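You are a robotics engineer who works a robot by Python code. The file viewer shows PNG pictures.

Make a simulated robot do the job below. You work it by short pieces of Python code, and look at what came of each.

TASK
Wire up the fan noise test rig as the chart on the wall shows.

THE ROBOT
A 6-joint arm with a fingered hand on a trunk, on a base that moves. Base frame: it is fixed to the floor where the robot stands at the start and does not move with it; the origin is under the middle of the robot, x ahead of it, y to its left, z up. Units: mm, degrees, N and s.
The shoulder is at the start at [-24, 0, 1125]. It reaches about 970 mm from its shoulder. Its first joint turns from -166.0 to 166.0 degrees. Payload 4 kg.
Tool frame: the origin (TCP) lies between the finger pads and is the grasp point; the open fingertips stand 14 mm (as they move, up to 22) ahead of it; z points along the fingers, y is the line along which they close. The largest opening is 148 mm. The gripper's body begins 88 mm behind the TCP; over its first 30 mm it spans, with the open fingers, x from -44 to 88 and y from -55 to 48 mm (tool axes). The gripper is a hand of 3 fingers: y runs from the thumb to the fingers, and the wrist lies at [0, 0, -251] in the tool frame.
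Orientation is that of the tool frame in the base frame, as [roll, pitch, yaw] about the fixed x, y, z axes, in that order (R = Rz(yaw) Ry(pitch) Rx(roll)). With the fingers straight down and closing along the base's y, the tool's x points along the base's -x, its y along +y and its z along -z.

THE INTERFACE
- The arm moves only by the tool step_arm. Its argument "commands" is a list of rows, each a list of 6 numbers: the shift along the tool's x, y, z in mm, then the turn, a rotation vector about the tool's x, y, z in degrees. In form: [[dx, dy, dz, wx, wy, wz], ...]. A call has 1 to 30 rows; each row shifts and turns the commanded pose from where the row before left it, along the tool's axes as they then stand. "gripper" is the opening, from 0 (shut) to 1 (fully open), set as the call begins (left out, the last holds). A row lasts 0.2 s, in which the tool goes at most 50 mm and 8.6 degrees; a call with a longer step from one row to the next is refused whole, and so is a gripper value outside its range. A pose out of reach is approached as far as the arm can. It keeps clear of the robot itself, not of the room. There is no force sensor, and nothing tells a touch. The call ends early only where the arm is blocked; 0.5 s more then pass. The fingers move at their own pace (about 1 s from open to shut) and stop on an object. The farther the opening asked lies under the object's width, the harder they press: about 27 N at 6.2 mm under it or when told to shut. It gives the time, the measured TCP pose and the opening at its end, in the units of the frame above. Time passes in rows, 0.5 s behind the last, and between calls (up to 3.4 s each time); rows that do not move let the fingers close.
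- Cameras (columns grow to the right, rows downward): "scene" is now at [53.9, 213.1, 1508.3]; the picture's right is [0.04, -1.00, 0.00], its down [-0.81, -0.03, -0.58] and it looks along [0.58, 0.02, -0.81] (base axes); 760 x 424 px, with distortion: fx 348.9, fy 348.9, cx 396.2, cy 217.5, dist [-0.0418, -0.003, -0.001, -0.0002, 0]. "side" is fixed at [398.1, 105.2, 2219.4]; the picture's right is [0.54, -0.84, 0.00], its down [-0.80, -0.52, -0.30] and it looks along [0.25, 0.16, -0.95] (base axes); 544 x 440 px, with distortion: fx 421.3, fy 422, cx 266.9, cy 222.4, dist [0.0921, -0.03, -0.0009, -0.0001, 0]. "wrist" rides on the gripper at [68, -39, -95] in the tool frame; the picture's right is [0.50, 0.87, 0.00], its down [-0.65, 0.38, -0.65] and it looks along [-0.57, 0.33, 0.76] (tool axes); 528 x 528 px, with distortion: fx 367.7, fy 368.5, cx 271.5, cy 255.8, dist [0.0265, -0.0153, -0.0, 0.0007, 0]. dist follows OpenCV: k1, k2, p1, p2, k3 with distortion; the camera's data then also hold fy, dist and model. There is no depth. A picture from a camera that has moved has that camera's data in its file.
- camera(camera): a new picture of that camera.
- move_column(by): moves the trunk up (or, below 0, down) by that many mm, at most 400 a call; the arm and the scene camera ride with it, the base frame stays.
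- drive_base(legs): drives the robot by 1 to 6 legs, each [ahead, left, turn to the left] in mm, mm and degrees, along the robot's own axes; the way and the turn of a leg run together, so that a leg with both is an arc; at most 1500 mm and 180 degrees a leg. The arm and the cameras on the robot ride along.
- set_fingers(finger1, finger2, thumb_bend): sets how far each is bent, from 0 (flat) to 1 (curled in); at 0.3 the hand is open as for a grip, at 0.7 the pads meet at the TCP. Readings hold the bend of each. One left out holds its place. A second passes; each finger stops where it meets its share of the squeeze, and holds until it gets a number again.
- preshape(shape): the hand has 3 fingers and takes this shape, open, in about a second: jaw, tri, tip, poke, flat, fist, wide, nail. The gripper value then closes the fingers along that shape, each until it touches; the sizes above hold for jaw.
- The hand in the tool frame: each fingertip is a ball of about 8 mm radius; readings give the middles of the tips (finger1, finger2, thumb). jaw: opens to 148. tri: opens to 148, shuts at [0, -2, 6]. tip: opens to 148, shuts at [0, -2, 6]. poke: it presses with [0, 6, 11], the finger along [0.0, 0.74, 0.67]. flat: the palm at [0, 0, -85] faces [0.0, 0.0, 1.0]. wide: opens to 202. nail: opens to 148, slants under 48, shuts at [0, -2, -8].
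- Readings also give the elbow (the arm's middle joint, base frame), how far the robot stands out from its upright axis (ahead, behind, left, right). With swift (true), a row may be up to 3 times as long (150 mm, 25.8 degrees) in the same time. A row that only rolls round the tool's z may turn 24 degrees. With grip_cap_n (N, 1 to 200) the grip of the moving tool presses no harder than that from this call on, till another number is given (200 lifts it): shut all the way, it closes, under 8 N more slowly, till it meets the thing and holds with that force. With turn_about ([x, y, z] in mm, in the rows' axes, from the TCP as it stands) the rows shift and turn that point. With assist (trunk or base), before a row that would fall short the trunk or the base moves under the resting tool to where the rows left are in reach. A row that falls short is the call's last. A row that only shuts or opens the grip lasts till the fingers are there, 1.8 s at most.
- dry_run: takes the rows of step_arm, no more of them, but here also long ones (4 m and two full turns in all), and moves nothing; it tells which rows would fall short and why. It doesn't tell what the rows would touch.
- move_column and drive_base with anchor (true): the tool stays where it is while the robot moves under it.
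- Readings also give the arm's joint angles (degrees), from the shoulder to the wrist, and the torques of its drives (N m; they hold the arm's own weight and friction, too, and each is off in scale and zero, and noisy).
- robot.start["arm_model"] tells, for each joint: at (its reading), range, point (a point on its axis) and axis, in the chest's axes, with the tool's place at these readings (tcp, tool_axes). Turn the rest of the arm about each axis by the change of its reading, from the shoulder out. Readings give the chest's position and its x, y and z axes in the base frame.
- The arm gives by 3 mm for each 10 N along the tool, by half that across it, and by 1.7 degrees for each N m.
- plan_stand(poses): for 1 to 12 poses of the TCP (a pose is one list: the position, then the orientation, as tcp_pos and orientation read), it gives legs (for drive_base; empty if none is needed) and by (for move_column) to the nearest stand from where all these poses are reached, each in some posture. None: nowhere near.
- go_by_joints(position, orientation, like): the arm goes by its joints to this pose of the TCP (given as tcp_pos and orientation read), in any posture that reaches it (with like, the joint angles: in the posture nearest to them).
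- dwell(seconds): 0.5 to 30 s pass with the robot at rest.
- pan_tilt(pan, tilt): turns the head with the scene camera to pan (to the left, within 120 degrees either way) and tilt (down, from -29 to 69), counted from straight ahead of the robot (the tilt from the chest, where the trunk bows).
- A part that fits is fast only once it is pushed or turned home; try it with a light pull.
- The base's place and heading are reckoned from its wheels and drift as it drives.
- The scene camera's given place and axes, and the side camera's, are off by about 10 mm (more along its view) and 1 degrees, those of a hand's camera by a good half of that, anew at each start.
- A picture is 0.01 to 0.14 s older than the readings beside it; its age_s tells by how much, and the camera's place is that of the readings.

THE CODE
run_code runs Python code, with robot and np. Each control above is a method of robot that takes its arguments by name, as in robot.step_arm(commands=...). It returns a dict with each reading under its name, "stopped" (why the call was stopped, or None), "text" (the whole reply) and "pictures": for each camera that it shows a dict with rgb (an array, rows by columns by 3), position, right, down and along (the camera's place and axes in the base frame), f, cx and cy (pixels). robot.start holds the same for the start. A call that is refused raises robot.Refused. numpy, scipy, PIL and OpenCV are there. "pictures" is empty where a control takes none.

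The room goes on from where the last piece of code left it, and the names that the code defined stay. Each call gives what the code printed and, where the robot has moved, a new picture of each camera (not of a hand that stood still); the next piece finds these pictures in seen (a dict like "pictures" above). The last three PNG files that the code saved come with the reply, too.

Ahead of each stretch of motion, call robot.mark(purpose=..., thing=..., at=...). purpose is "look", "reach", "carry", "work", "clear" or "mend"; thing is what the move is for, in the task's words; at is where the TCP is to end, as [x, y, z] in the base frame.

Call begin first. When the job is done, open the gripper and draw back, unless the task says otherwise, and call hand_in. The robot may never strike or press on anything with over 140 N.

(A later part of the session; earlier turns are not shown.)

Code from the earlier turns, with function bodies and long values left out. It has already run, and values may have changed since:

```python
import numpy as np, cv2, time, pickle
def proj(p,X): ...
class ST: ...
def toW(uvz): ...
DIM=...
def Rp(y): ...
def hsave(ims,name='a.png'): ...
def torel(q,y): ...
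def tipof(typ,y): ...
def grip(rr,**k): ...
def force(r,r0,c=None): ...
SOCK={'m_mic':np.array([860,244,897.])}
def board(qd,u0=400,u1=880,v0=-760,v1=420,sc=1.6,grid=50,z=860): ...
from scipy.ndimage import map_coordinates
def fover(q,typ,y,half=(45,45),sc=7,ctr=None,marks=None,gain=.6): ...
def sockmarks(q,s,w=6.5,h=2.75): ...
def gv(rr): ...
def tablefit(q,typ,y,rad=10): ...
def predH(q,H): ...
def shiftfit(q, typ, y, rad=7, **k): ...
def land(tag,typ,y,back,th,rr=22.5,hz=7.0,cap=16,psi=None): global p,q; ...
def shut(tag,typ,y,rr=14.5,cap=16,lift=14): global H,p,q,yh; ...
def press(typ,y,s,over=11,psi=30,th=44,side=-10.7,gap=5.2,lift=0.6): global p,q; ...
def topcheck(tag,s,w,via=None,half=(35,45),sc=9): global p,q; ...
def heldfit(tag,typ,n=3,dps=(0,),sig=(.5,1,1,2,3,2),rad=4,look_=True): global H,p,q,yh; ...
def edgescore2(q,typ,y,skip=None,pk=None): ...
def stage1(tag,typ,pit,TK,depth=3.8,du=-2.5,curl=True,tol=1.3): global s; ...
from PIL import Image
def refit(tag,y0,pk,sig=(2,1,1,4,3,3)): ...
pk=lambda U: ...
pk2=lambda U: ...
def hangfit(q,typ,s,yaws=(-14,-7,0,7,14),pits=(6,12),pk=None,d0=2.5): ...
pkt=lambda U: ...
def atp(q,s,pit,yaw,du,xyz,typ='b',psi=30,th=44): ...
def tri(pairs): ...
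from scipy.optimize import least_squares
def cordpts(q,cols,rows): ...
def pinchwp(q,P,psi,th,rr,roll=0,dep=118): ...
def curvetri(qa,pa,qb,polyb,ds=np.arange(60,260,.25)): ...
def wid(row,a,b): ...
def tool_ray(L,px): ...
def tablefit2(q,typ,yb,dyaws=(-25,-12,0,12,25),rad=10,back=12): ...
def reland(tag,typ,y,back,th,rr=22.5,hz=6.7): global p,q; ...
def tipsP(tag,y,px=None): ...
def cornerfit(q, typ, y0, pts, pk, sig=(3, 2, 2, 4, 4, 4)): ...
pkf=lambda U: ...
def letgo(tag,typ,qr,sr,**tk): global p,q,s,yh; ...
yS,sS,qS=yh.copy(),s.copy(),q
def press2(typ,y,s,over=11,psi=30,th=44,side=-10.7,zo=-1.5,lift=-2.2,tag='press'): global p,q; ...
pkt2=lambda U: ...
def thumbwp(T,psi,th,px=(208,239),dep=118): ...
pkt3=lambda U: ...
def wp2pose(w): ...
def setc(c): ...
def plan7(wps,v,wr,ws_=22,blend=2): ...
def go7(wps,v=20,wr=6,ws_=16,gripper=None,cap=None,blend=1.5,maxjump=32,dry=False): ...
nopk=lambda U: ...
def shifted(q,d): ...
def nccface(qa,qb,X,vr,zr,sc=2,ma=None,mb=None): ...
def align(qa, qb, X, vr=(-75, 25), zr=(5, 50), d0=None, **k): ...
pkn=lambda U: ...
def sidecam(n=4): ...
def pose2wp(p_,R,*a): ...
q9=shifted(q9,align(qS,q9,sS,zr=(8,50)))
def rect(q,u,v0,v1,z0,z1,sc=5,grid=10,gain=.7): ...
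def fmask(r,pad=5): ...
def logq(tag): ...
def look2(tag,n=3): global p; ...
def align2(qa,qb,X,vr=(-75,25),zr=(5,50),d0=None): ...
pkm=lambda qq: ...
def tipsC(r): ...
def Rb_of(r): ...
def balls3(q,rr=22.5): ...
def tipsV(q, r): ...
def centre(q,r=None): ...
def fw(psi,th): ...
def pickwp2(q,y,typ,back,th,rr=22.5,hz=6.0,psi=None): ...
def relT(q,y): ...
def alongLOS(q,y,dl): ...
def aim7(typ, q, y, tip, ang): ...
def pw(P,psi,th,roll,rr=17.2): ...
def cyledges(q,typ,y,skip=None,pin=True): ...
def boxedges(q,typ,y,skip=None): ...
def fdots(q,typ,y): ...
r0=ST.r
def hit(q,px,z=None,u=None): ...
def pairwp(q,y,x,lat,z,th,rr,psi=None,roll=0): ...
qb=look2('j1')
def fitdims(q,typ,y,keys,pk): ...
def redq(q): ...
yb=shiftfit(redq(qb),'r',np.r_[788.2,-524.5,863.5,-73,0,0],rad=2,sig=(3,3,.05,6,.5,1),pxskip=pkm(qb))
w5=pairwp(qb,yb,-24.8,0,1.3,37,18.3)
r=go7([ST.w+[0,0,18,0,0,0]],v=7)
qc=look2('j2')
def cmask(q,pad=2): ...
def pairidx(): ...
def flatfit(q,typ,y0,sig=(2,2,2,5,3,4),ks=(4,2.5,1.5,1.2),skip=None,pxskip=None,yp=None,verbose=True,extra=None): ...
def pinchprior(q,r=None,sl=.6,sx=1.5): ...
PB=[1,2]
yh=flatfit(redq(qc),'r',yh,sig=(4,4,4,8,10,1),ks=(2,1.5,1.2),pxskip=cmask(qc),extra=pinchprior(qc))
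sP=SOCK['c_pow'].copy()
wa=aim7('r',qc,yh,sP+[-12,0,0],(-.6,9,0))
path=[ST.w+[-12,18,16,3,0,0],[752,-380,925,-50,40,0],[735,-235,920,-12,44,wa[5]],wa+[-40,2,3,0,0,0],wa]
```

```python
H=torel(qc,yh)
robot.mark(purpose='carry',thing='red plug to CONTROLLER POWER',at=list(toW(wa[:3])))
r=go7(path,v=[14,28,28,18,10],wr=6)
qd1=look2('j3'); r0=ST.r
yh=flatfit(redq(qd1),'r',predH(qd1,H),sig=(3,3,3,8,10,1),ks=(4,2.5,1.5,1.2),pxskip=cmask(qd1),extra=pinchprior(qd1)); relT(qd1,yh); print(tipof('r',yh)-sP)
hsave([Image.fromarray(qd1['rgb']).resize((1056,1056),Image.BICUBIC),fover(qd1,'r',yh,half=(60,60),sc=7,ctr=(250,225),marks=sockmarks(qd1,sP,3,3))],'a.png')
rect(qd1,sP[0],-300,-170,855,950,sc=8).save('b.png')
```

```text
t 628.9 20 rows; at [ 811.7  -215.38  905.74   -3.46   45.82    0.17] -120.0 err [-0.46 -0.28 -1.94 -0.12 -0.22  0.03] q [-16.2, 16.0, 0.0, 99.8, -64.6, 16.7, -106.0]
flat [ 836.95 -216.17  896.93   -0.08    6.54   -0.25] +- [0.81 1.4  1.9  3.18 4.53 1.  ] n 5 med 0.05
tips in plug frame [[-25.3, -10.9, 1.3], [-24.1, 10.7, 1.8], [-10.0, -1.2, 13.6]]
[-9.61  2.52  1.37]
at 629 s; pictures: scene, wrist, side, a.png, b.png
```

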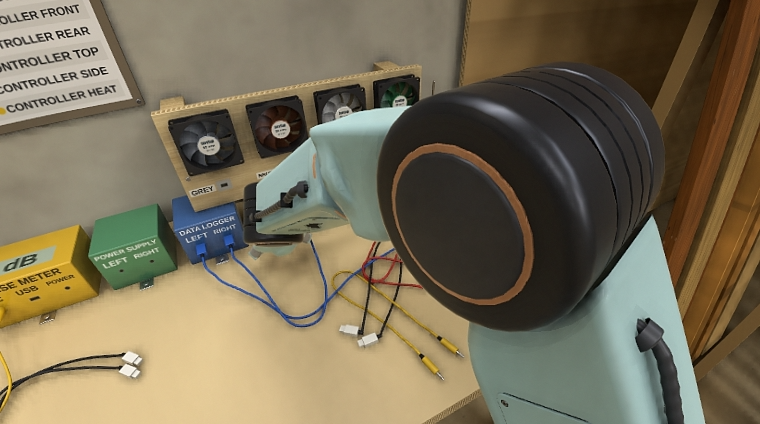

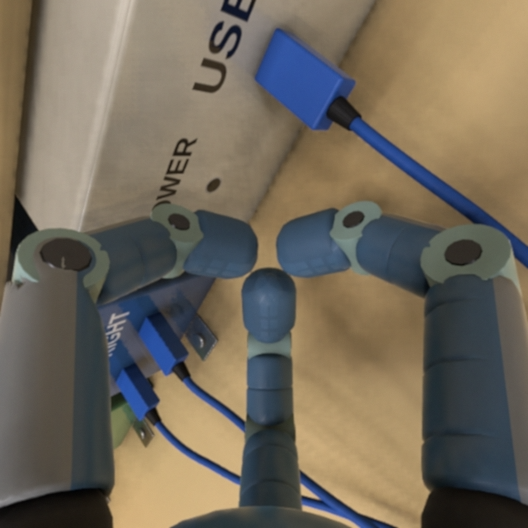

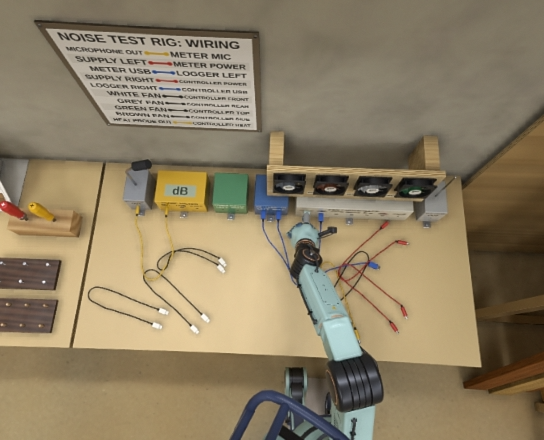

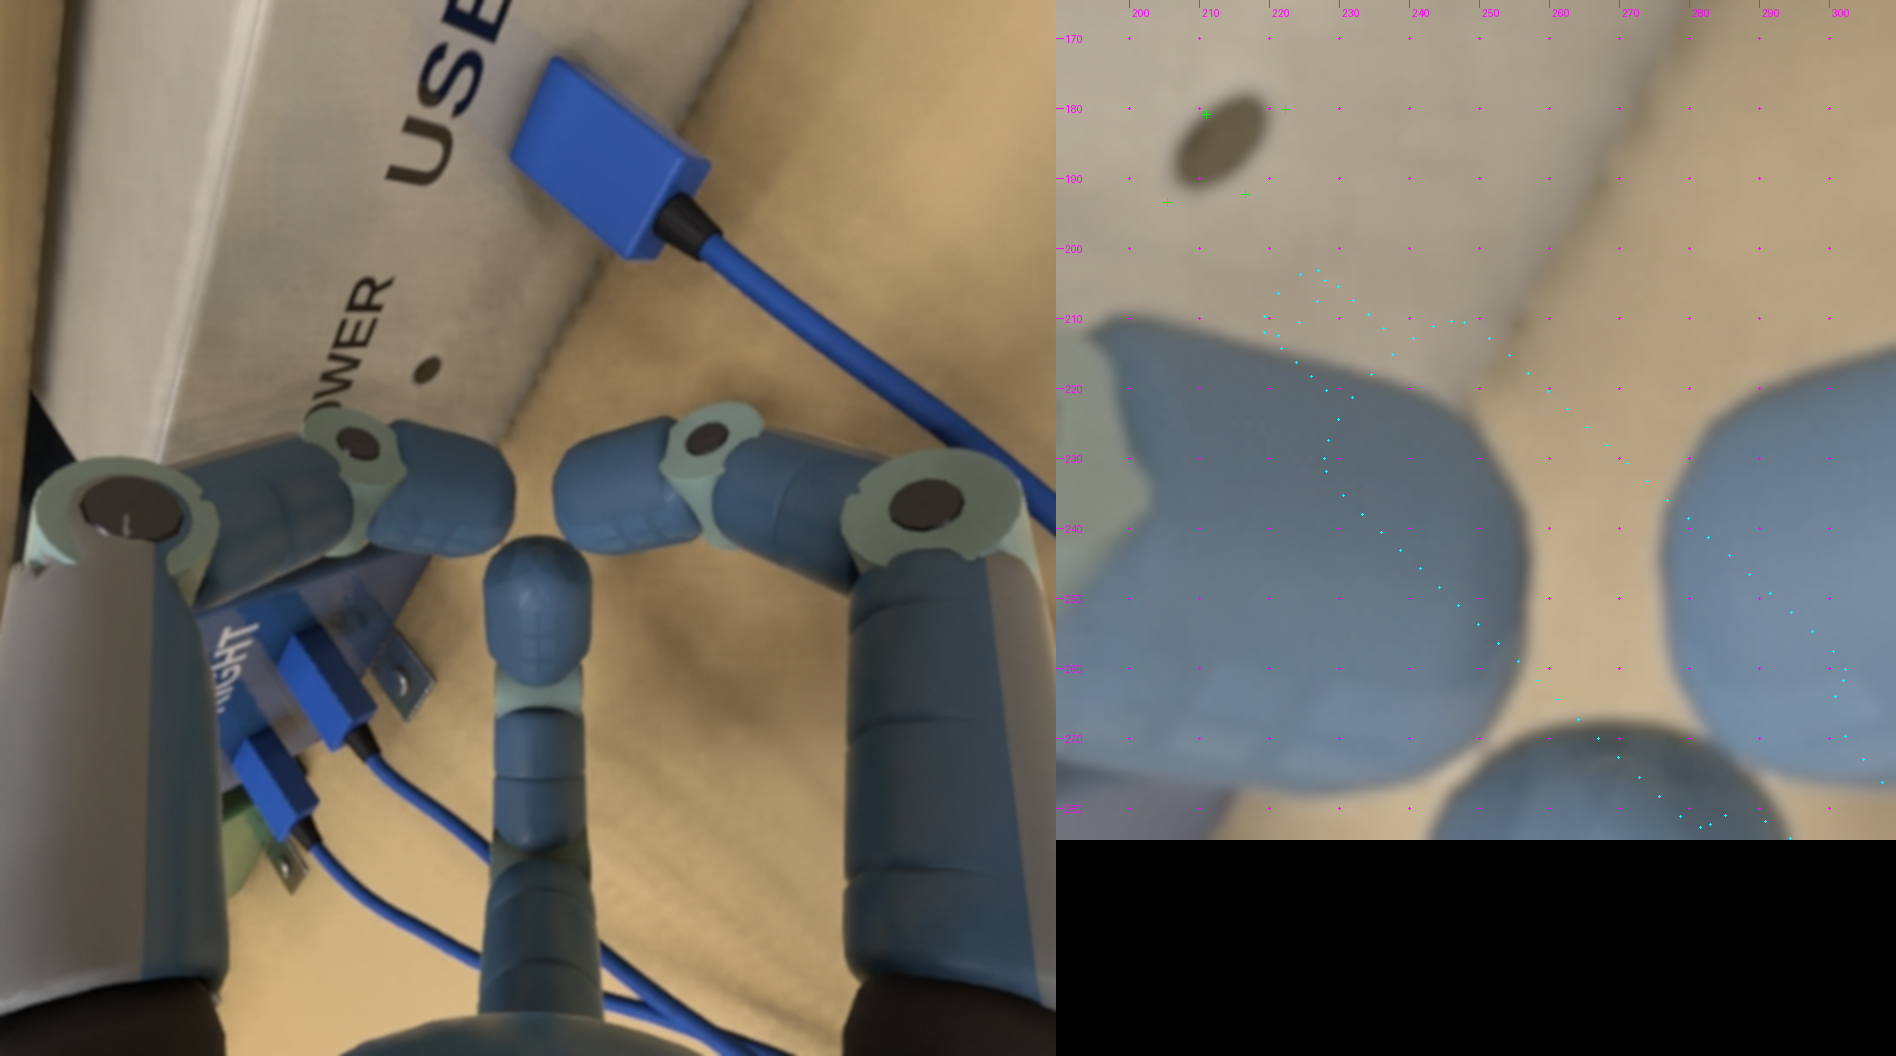

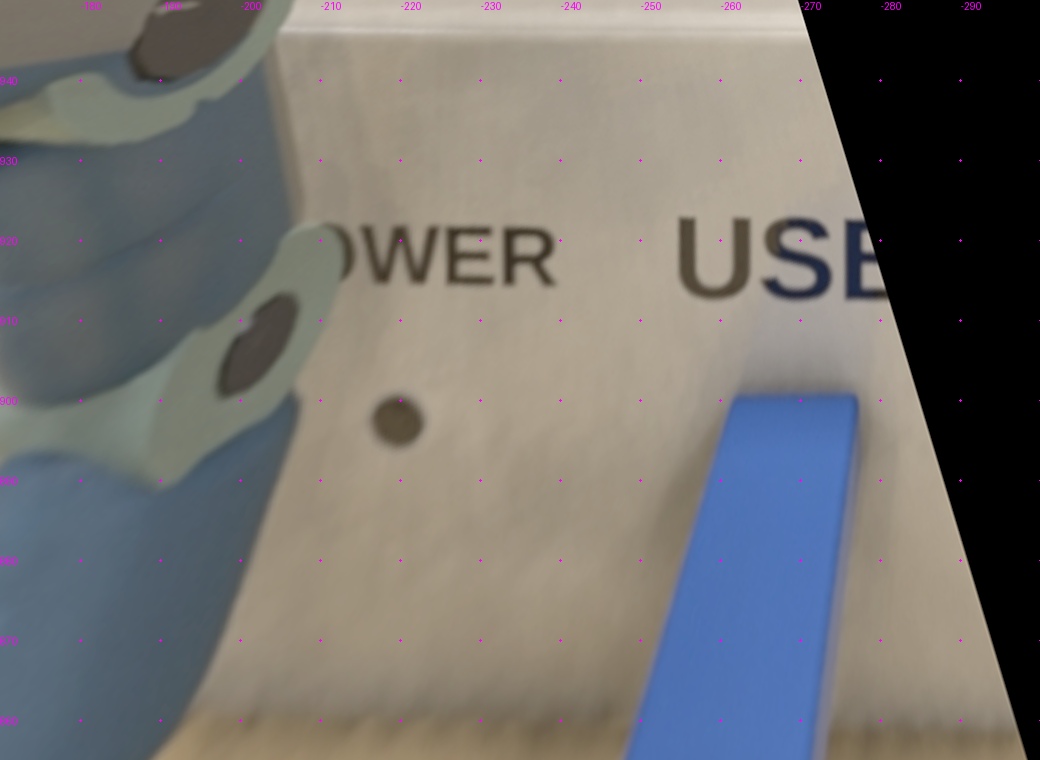

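```python
qCP=qd1; 
yL=np.r_[sS+[-1.8,0,0],-.6,0,0]
w1=pairwp(qd1,yL,-46,0,13,47,12.8,psi=-3)
robot.mark(purpose='mend',thing='blue plug in LOGGER LEFT',at=list(toW(w1[:3])))
r=go7([ST.w+[-14,6,20,0,0,0],w1+[-4,-22,10,0,0,0],w1],v=[14,26,12])
q0=look2('j4'); r0=ST.r
q=shifted(q0,align2(q9,q0,sS,zr=(-8,50),d0=None)); y1=hangfit(q,'b',sS,(-4,0,4),(-3,3),pk=pkm(q),d0=6); relT(q,y1)
hsave([Image.fromarray(q['rgb']).resize((792,792)),fover(q,'b',y1,half=(60,60),sc=6,marks=sockmarks(q,sS))],'a.png')
```

```text
t 631.3 10 rows; at [808.05 -79.22 920.64  -3.    47.     0.  ] -120.0 err [-0.32  0.47 -0.25 -0.18 -0.3   0.1 ] q [-31.3, 21.8, 0.0, 89.3, -65.1, 30.8, -99.6]
track [0.19 1.58] ncc 0.71 area 2786
align [-1.32 -0.74 -0.31] ncc 0.757
hanging [-0.14 -1.24 -0.22] tip-socket [ 8.47  0.8  -0.64] score 27.87925559943009
tips in plug frame [[-48.8, -11.7, 14.4], [-47.9, 9.9, 15.0], [-35.7, -1.9, 28.8]]
at 631 s; pictures: scene, wrist, side, a.png
```

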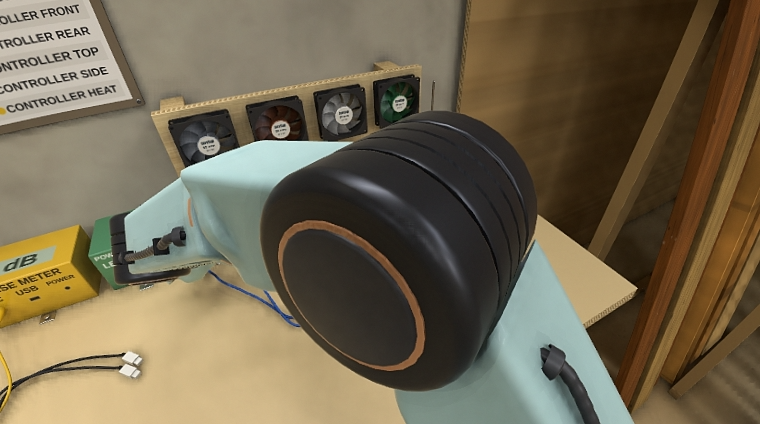

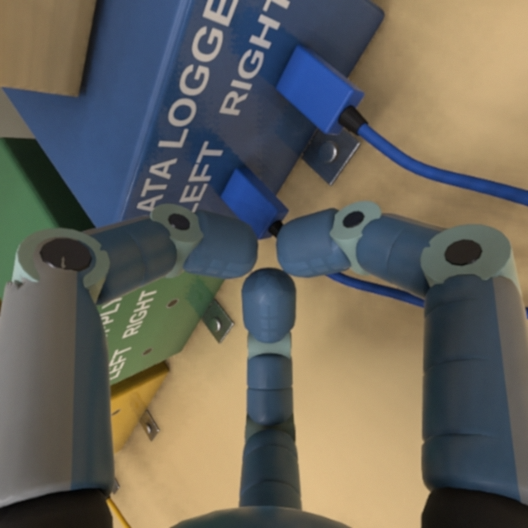

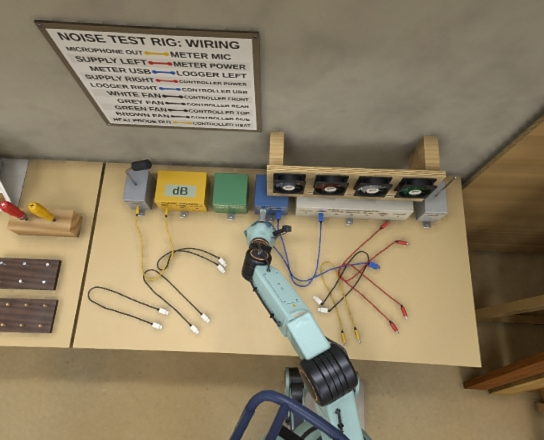

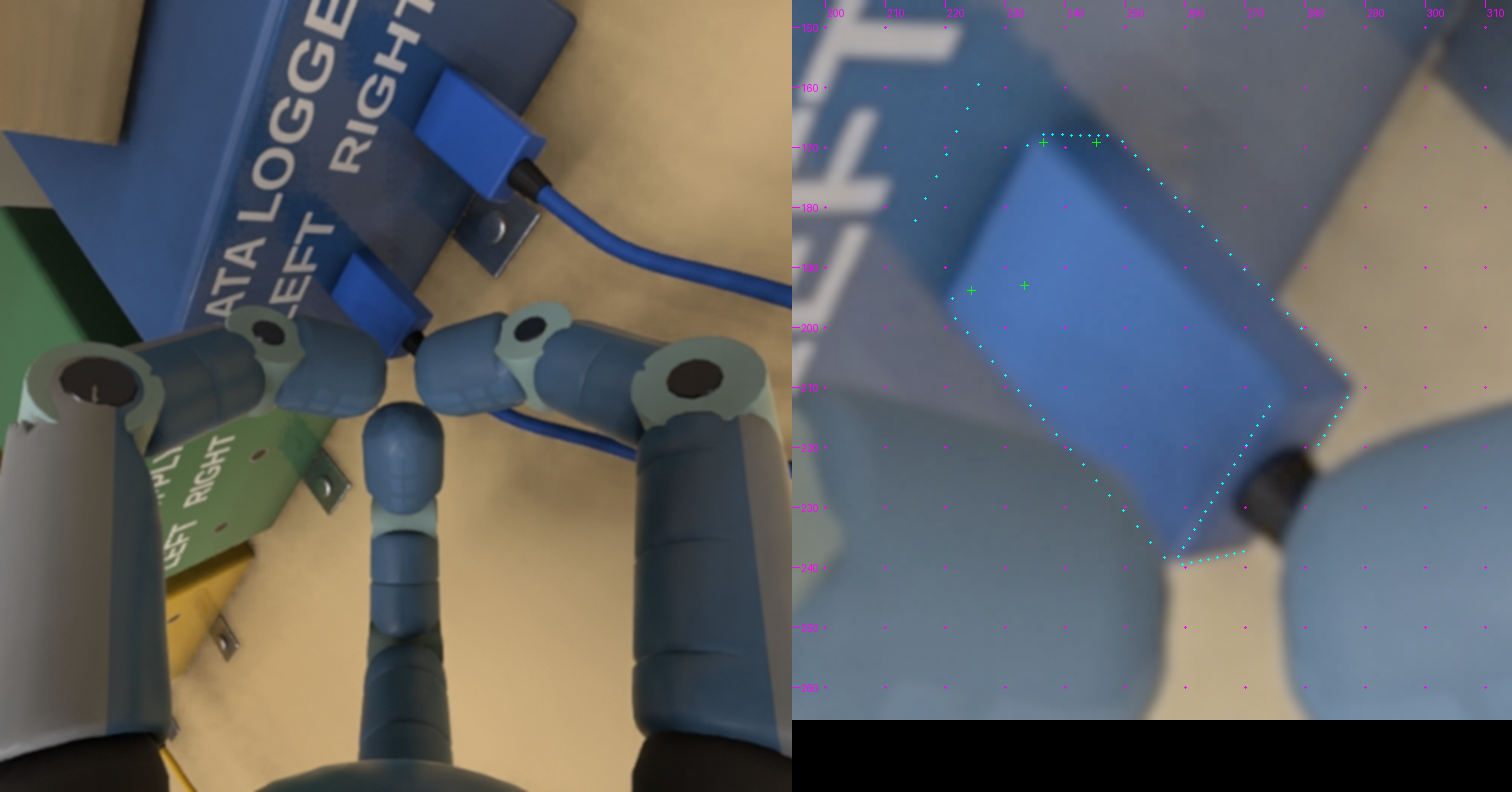

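```python
qd=sidecam(8); board(qd,600,880,-620,-280,sc=4.5,grid=20).save('a.png')
```

```text
at 631 s; pictures: a.png
```

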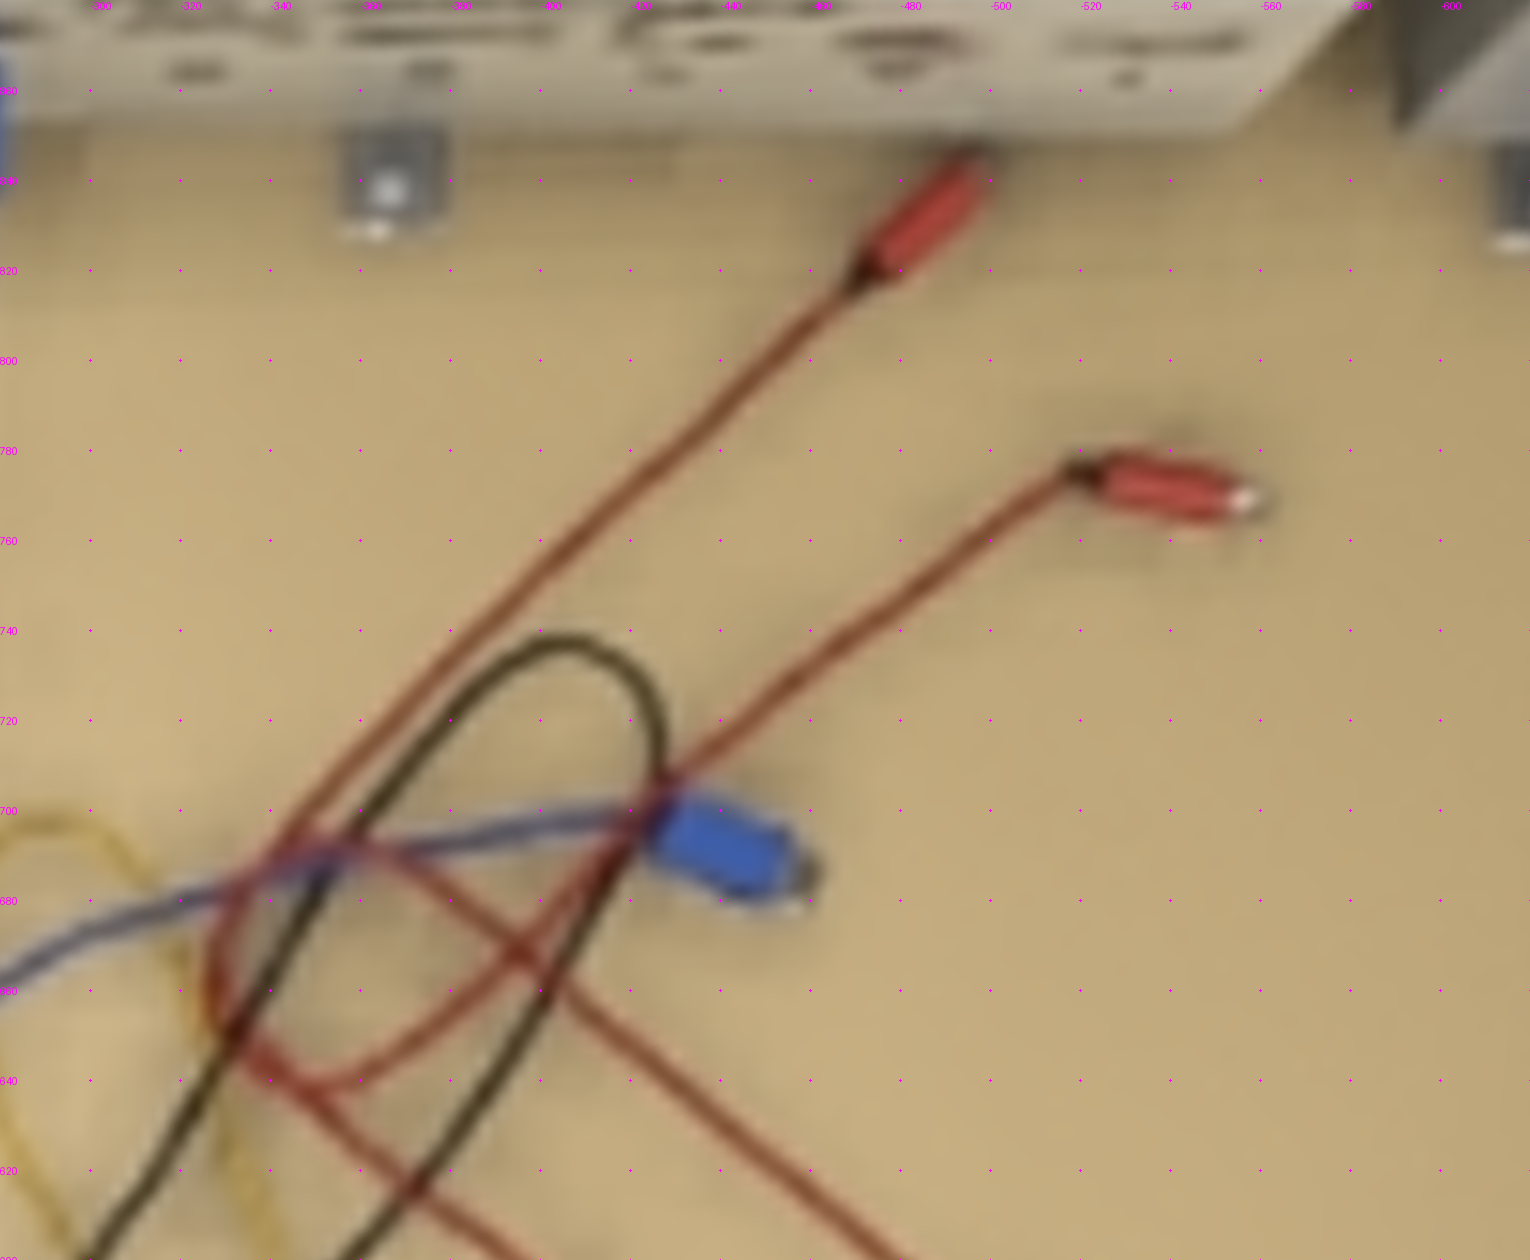

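```python
yP2=np.r_[767.3,-553,862.0,-100.7,0,0]
wh=pairwp(qb,yP2,-25,0,15,36,20.5); wh[:3]+=(centre(qb)-ST.w[:3])-np.array([-1.0,-2.0,-4.6]); print(wh)
robot.mark(purpose='reach',thing='red cable plug',at=list(toW(wh[:3])))
r=go7([ST.w+[-25,-8,22,0,0,0],[760,-200,960,-30,42,0],[762,-450,935,-88,37,0],wh+[0,12,14,0,0,0],wh],v=[18,36,42,26,10],wr=7,gripper=gv(20.5))
qa=look2('j5'); r0=ST.r
ya=shiftfit(redq(qa),'r',yP2,rad=14,sig=(3,3,3,6,.5,1),pxskip=cmask(qa)); relT(qa,ya)
hsave([Image.fromarray(qa['rgb']).resize((792,792),Image.BICUBIC),fover(qa,'r',ya,half=(55,55),sc=7)],'a.png')
```

```text
[ 771.4  -534.58  887.62 -100.7    36.      0.  ]
t 636.0 21 rows; at [ 771.4  -534.58  887.62 -100.7    36.      0.  ] -120.0 err [ 0.43  0.36 -0.44  0.12 -0.1  -0.1 ] q [5.3, 38.1, 0.0, 56.8, -35.6, 78.0, -76.7]
flat [ 766.26 -554.26  862.9   -99.72   -0.02   -0.  ] +- [0.32 0.22 0.56 0.38 0.49 1.  ] n 51 med 0.12
tips in plug frame [[-23.6, -15.8, 14.5], [-23.5, 19.9, 13.4], [0.2, 1.0, 31.1]]
at 636 s; pictures: scene, wrist, side, a.png
```

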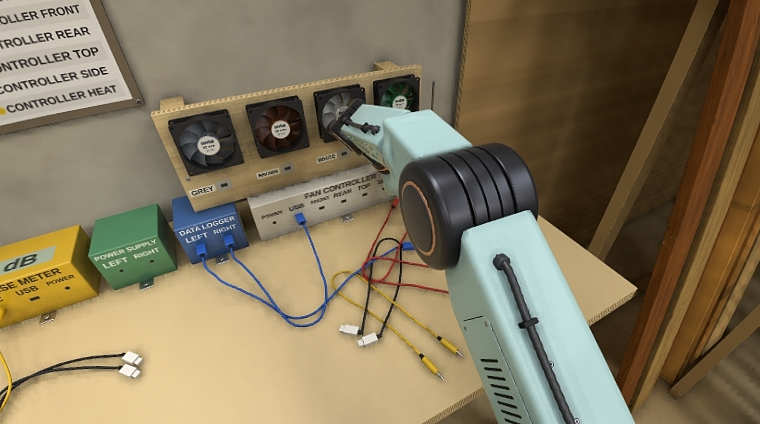

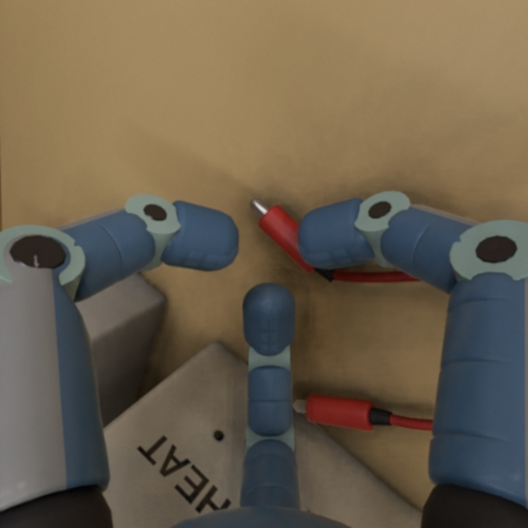

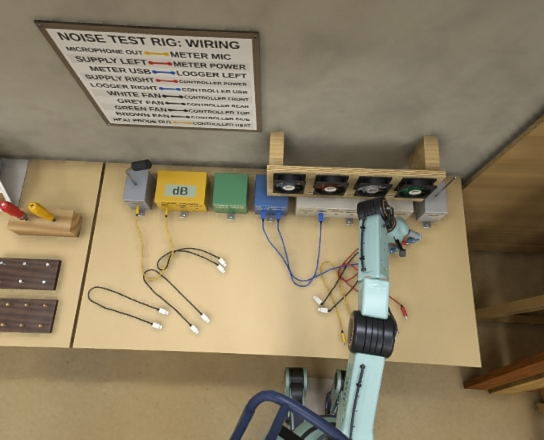

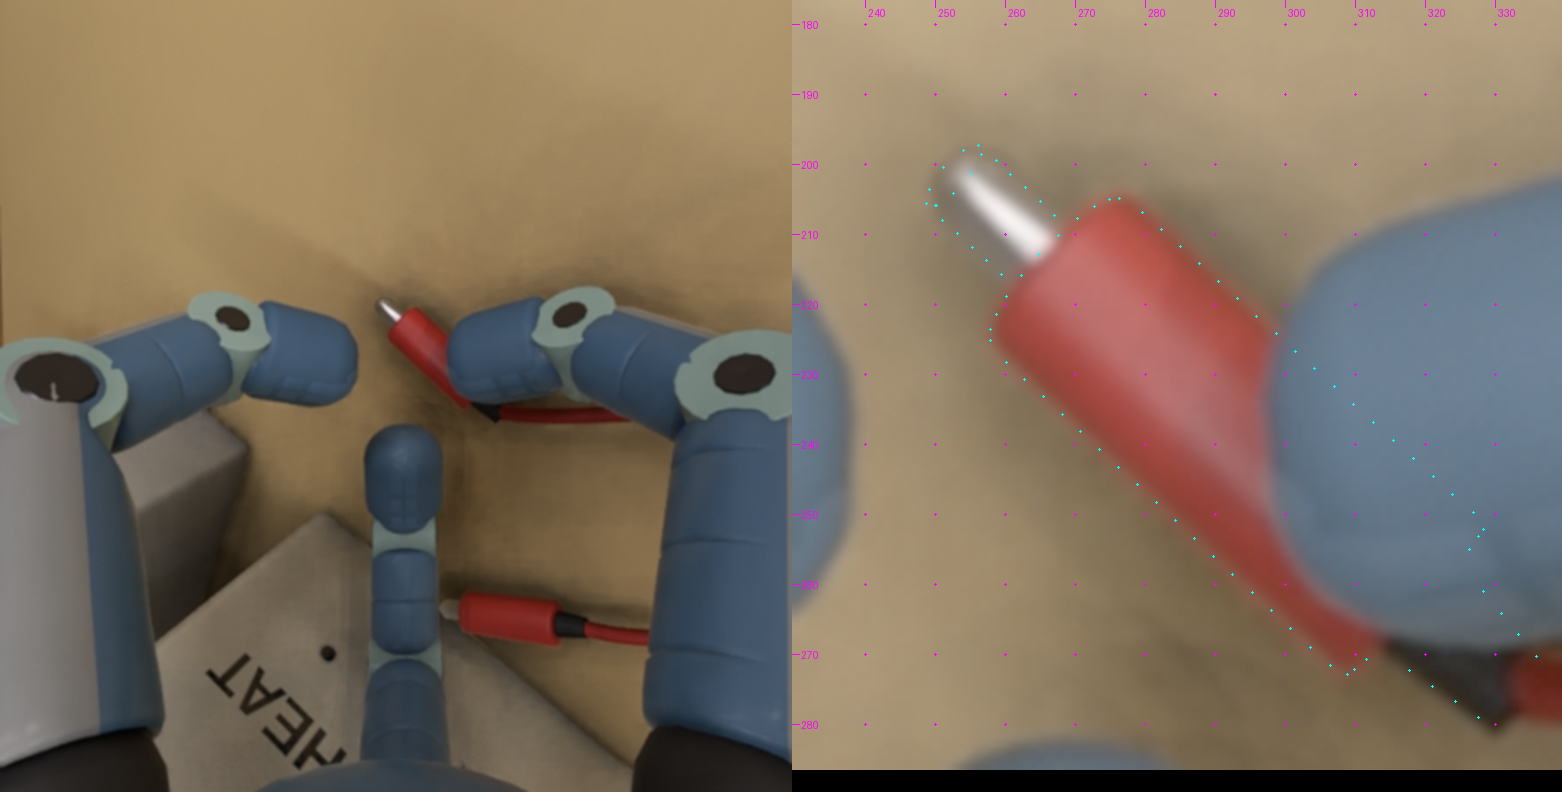

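```python
w5=pairwp(qa,ya,-25.3,-.3,.4,33,20.5); print(w5-ST.w)
robot.mark(purpose='reach',thing='red cable plug',at=list(toW(w5[:3])))
r=go7([w5+[0,0,4,0,0,0],w5],v=[6,3]); print(force(r,r0))
qb=look2('j6'); print(force(ST.r,r0)[0])
yb=shiftfit(redq(qb),'r',ya,rad=5,sig=(3,3,3,6,.5,1),pxskip=cmask(qb)); relT(qb,yb); print(np.array(ST.r['fingertips']).ravel())
hsave([Image.fromarray(qb['rgb']).resize((792,792),Image.BICUBIC),fover(qb,'r',yb,half=(55,55),sc=7)],'a.png')
```

```text
[ -1.44   1.28 -13.59   0.98  -3.     0.  ]
t 637.1 4 rows; at [ 769.96 -533.3   874.04  -99.72   33.      0.  ] -120.0 err [ 0.71  0.62  0.18  0.14 -0.1   0.2 ] q [6.1, 37.2, 0.0, 59.7, -33.0, 74.5, -77.5]
(array([ 0.22,  1.04, -0.58]), array([ 0.86,  0.51, -0.33,  0.05,  0.03, -0.02]))
[ 0.22  1.04 -0.58]
flat [ 765.62 -551.84  864.96  -99.58   -0.11    0.  ] +- [0.31 0.15 0.47 0.41 0.5  1.  ] n 54 med 0.15
tips in plug frame [[-24.7, -16.8, 0.2], [-25.1, 18.9, -0.6], [-0.3, 0.2, 15.6]]
[ 17.2   9.2  -8.4 -18.5  10.1  -7.8   0.1 -19.6  -8. ]
at 637 s; pictures: scene, wrist, side, a.png
```

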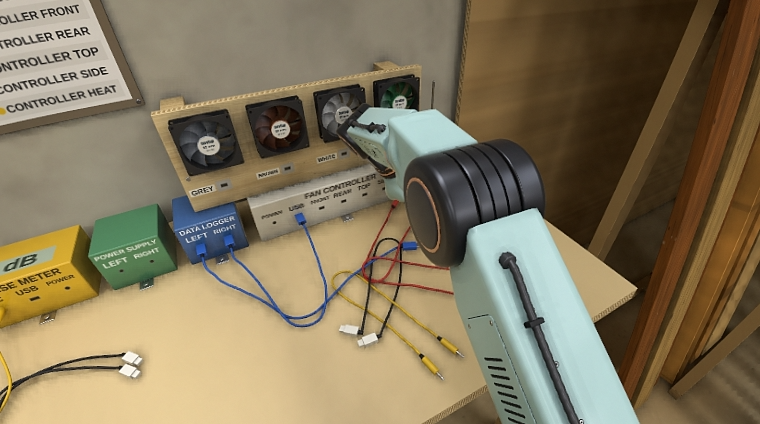

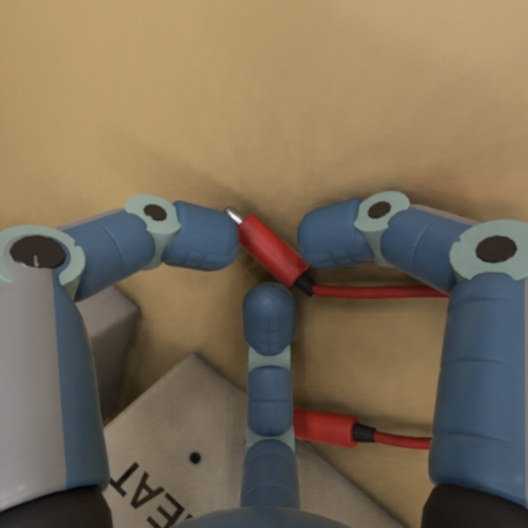

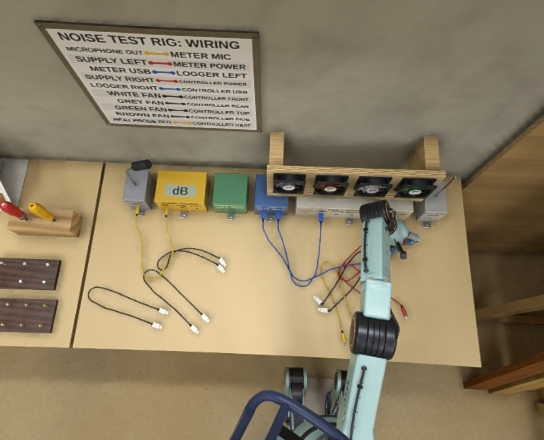

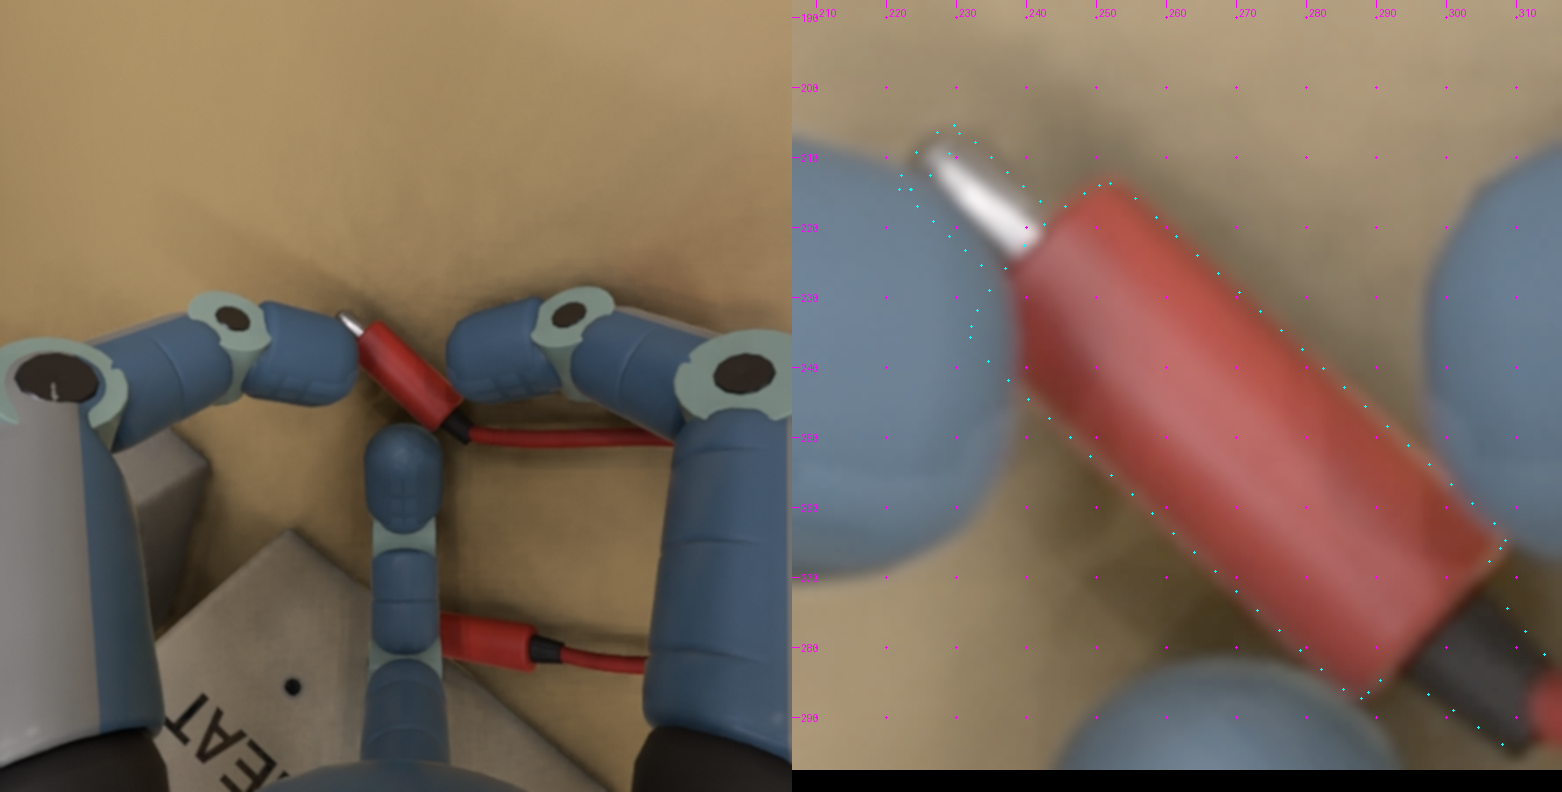

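```python
rA=ST.r
for k in range(3):
    r=go7([ST.w+[0,0,-2.2,0,0,0]],v=4); F=force(r,rA)[0]; print(F,np.array(r['fingertips']).ravel())
    if F[2]<-2.2: break
qb=look2('j7')
yb=shiftfit(redq(qb),'r',yb,rad=5,sig=(3,3,3,6,.5,1),pxskip=cmask(qb)); relT(qb,yb)
hsave([Image.fromarray(qb['rgb']).resize((792,792),Image.BICUBIC),fover(qb,'r',yb,half=(55,55),sc=7)],'a.png')
```

```text
t 637.9 2 rows; at [ 769.96 -533.3   871.84  -99.72   33.      0.  ] -120.0 err [ 0.77 -0.23  1.28  0.24 -0.1   0.3 ] q [6.1, 37.4, 0.0, 59.5, -32.8, 74.5, -77.7]
[ 0.3  -0.98 -4.13] [ 17.7   9.7  -7.8 -18.3   9.3  -8.    0.1 -19.6  -8. ]
flat [ 765.56 -553.33  864.03  -99.6    -0.08    0.  ] +- [0.3  0.15 0.46 0.42 0.49 1.  ] n 51 med 0.09
tips in plug frame [[-25.2, -16.6, -1.3], [-25.0, 19.4, -0.7], [-0.8, 1.0, 14.9]]
at 638 s; pictures: scene, wrist, side, a.png
```

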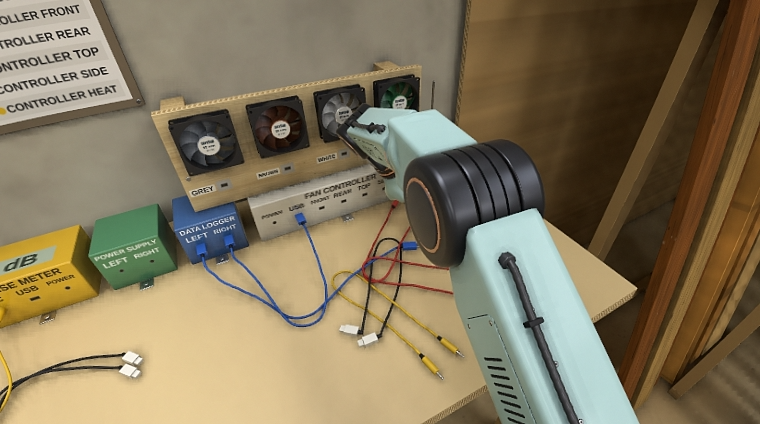

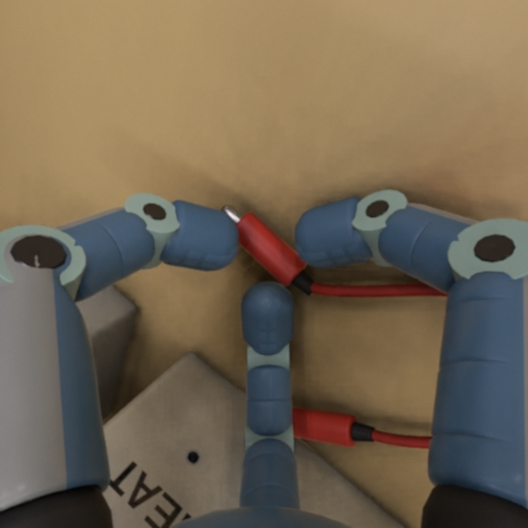

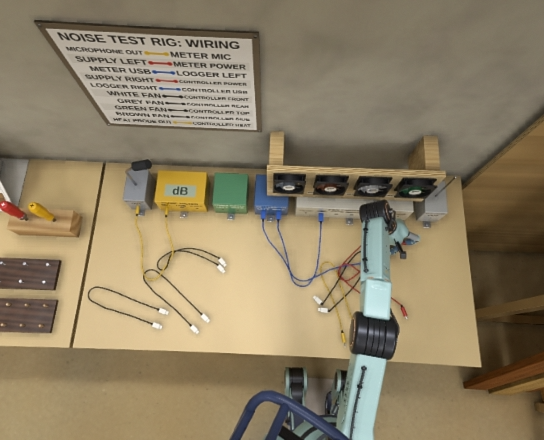

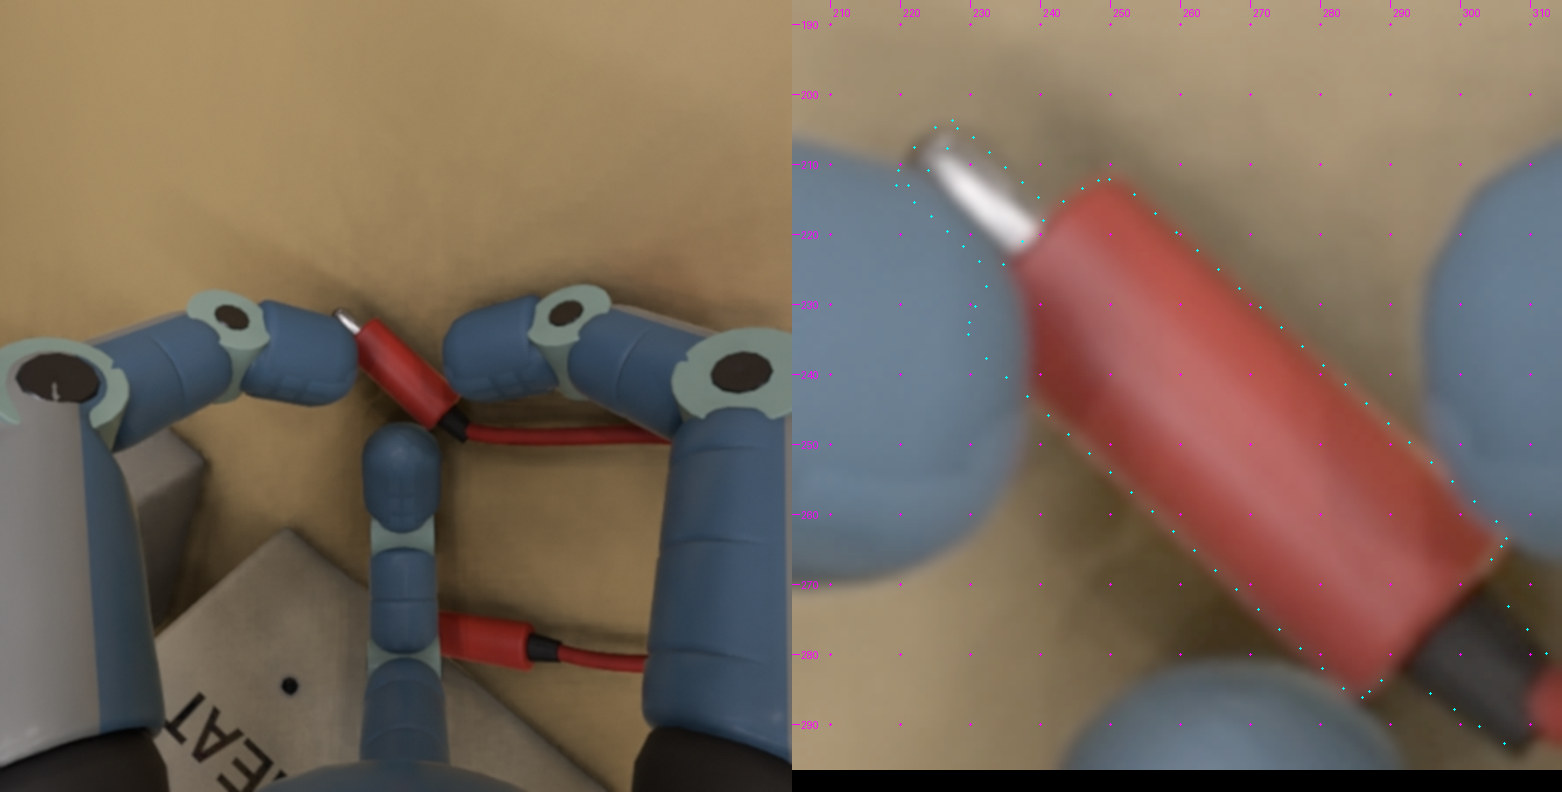

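```python
DIM['r'].update(L=29.2,R=6.0,Lp=8.6,r=2.4,rb=3.3,rb2=2.35)
yb=shiftfit(redq(qb),'r',alongLOS(qb,yb,4),rad=2,sig=(3,3,3,6,.5,1),pxskip=cmask(qb)); relT(qb,yb); Hb=torel(qb,yb)
r=grip(13.8,grip_cap_n=12); print(force(r,rA)[0],np.array(r['fingertips']).ravel())
def held(tag,typ,H,n=2,prior=True,rad=5):
    q=look2(tag,n); qq=redq(q) if typ=='r' else q; pk=cmask(q) if typ!='b' else pkm(q)
    y=shiftfit(qq,typ,predH(q,H),rad=rad,sig=(3,3,3,8,10,3),ks=(3,2,1.5,1.2),pxskip=pk,extra=pinchprior(q) if prior else None); relT(q,y); return q,y
qc0,yc0=held('j8','r',Hb)
robot.mark(purpose='carry',thing='red plug to SUPPLY RIGHT',at=list(toW(SOCK['s_r']+[-30,0,10])))
r=go7([ST.w+[0,0,14,0,0,0]],v=7)
qc,yh=held('j9','r',torel(qc0,yc0)); print(np.array(ST.r['fingertips']).ravel())
hsave([fover(qc0,'r',yc0,half=(55,55),sc=7,ctr=(268,245)),fover(qc,'r',yh,half=(55,55),sc=7,ctr=(268,245))],'a.png')
```

```text
flat [ 767.81 -554.82  860.44  -99.71   -0.06   -0.  ] +- [0.31 0.15 0.47 0.43 0.49 1.  ] n 50 med 0.09
tips in plug frame [[-26.3, -19.1, 2.3], [-26.2, 16.9, 2.9], [-1.9, -1.5, 18.5]]
t 639.2 [ -7.33  10.7   -8.4   12.26  -1.77  -8.5   -4.93  -8.93 -12.  ]
[ 0.03 -1.19 -1.09] [ 11.7   5.6  -8.4 -11.5   4.6  -8.5  -0.2 -10.2 -12. ]
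flat [ 766.66 -555.08  863.98  -99.01    2.17    0.04] +- [0.83 0.43 1.34 1.91 2.83 3.  ] n 24 med 0.11
tips in plug frame [[-23.4, -11.6, 0.9], [-22.3, 11.5, 1.6], [-11.5, 0.0, 12.1]]
t 640.3 3 rows; at [ 769.96 -533.3   885.84  -99.72   33.      0.  ] -120.0 err [ 0.11 -1.92  0.47  0.04  0.    0.4 ] q [6.2, 36.8, 0.0, 58.4, -32.7, 75.9, -78.6]
flat [ 766.77 -554.84  879.6  -100.13    1.46    0.14] +- [0.72 0.37 1.16 1.82 2.7  3.  ] n 24 med 0.15
tips in plug frame [[-23.6, -12.3, 1.2], [-22.6, 12.3, 1.1], [-8.5, 0.6, 11.5]]
[ 12.6   6.4  -9.7 -12.    5.5  -8.9  -0.2 -11.9 -10.5]
at 640 s; pictures: scene, wrist, side, a.png
```

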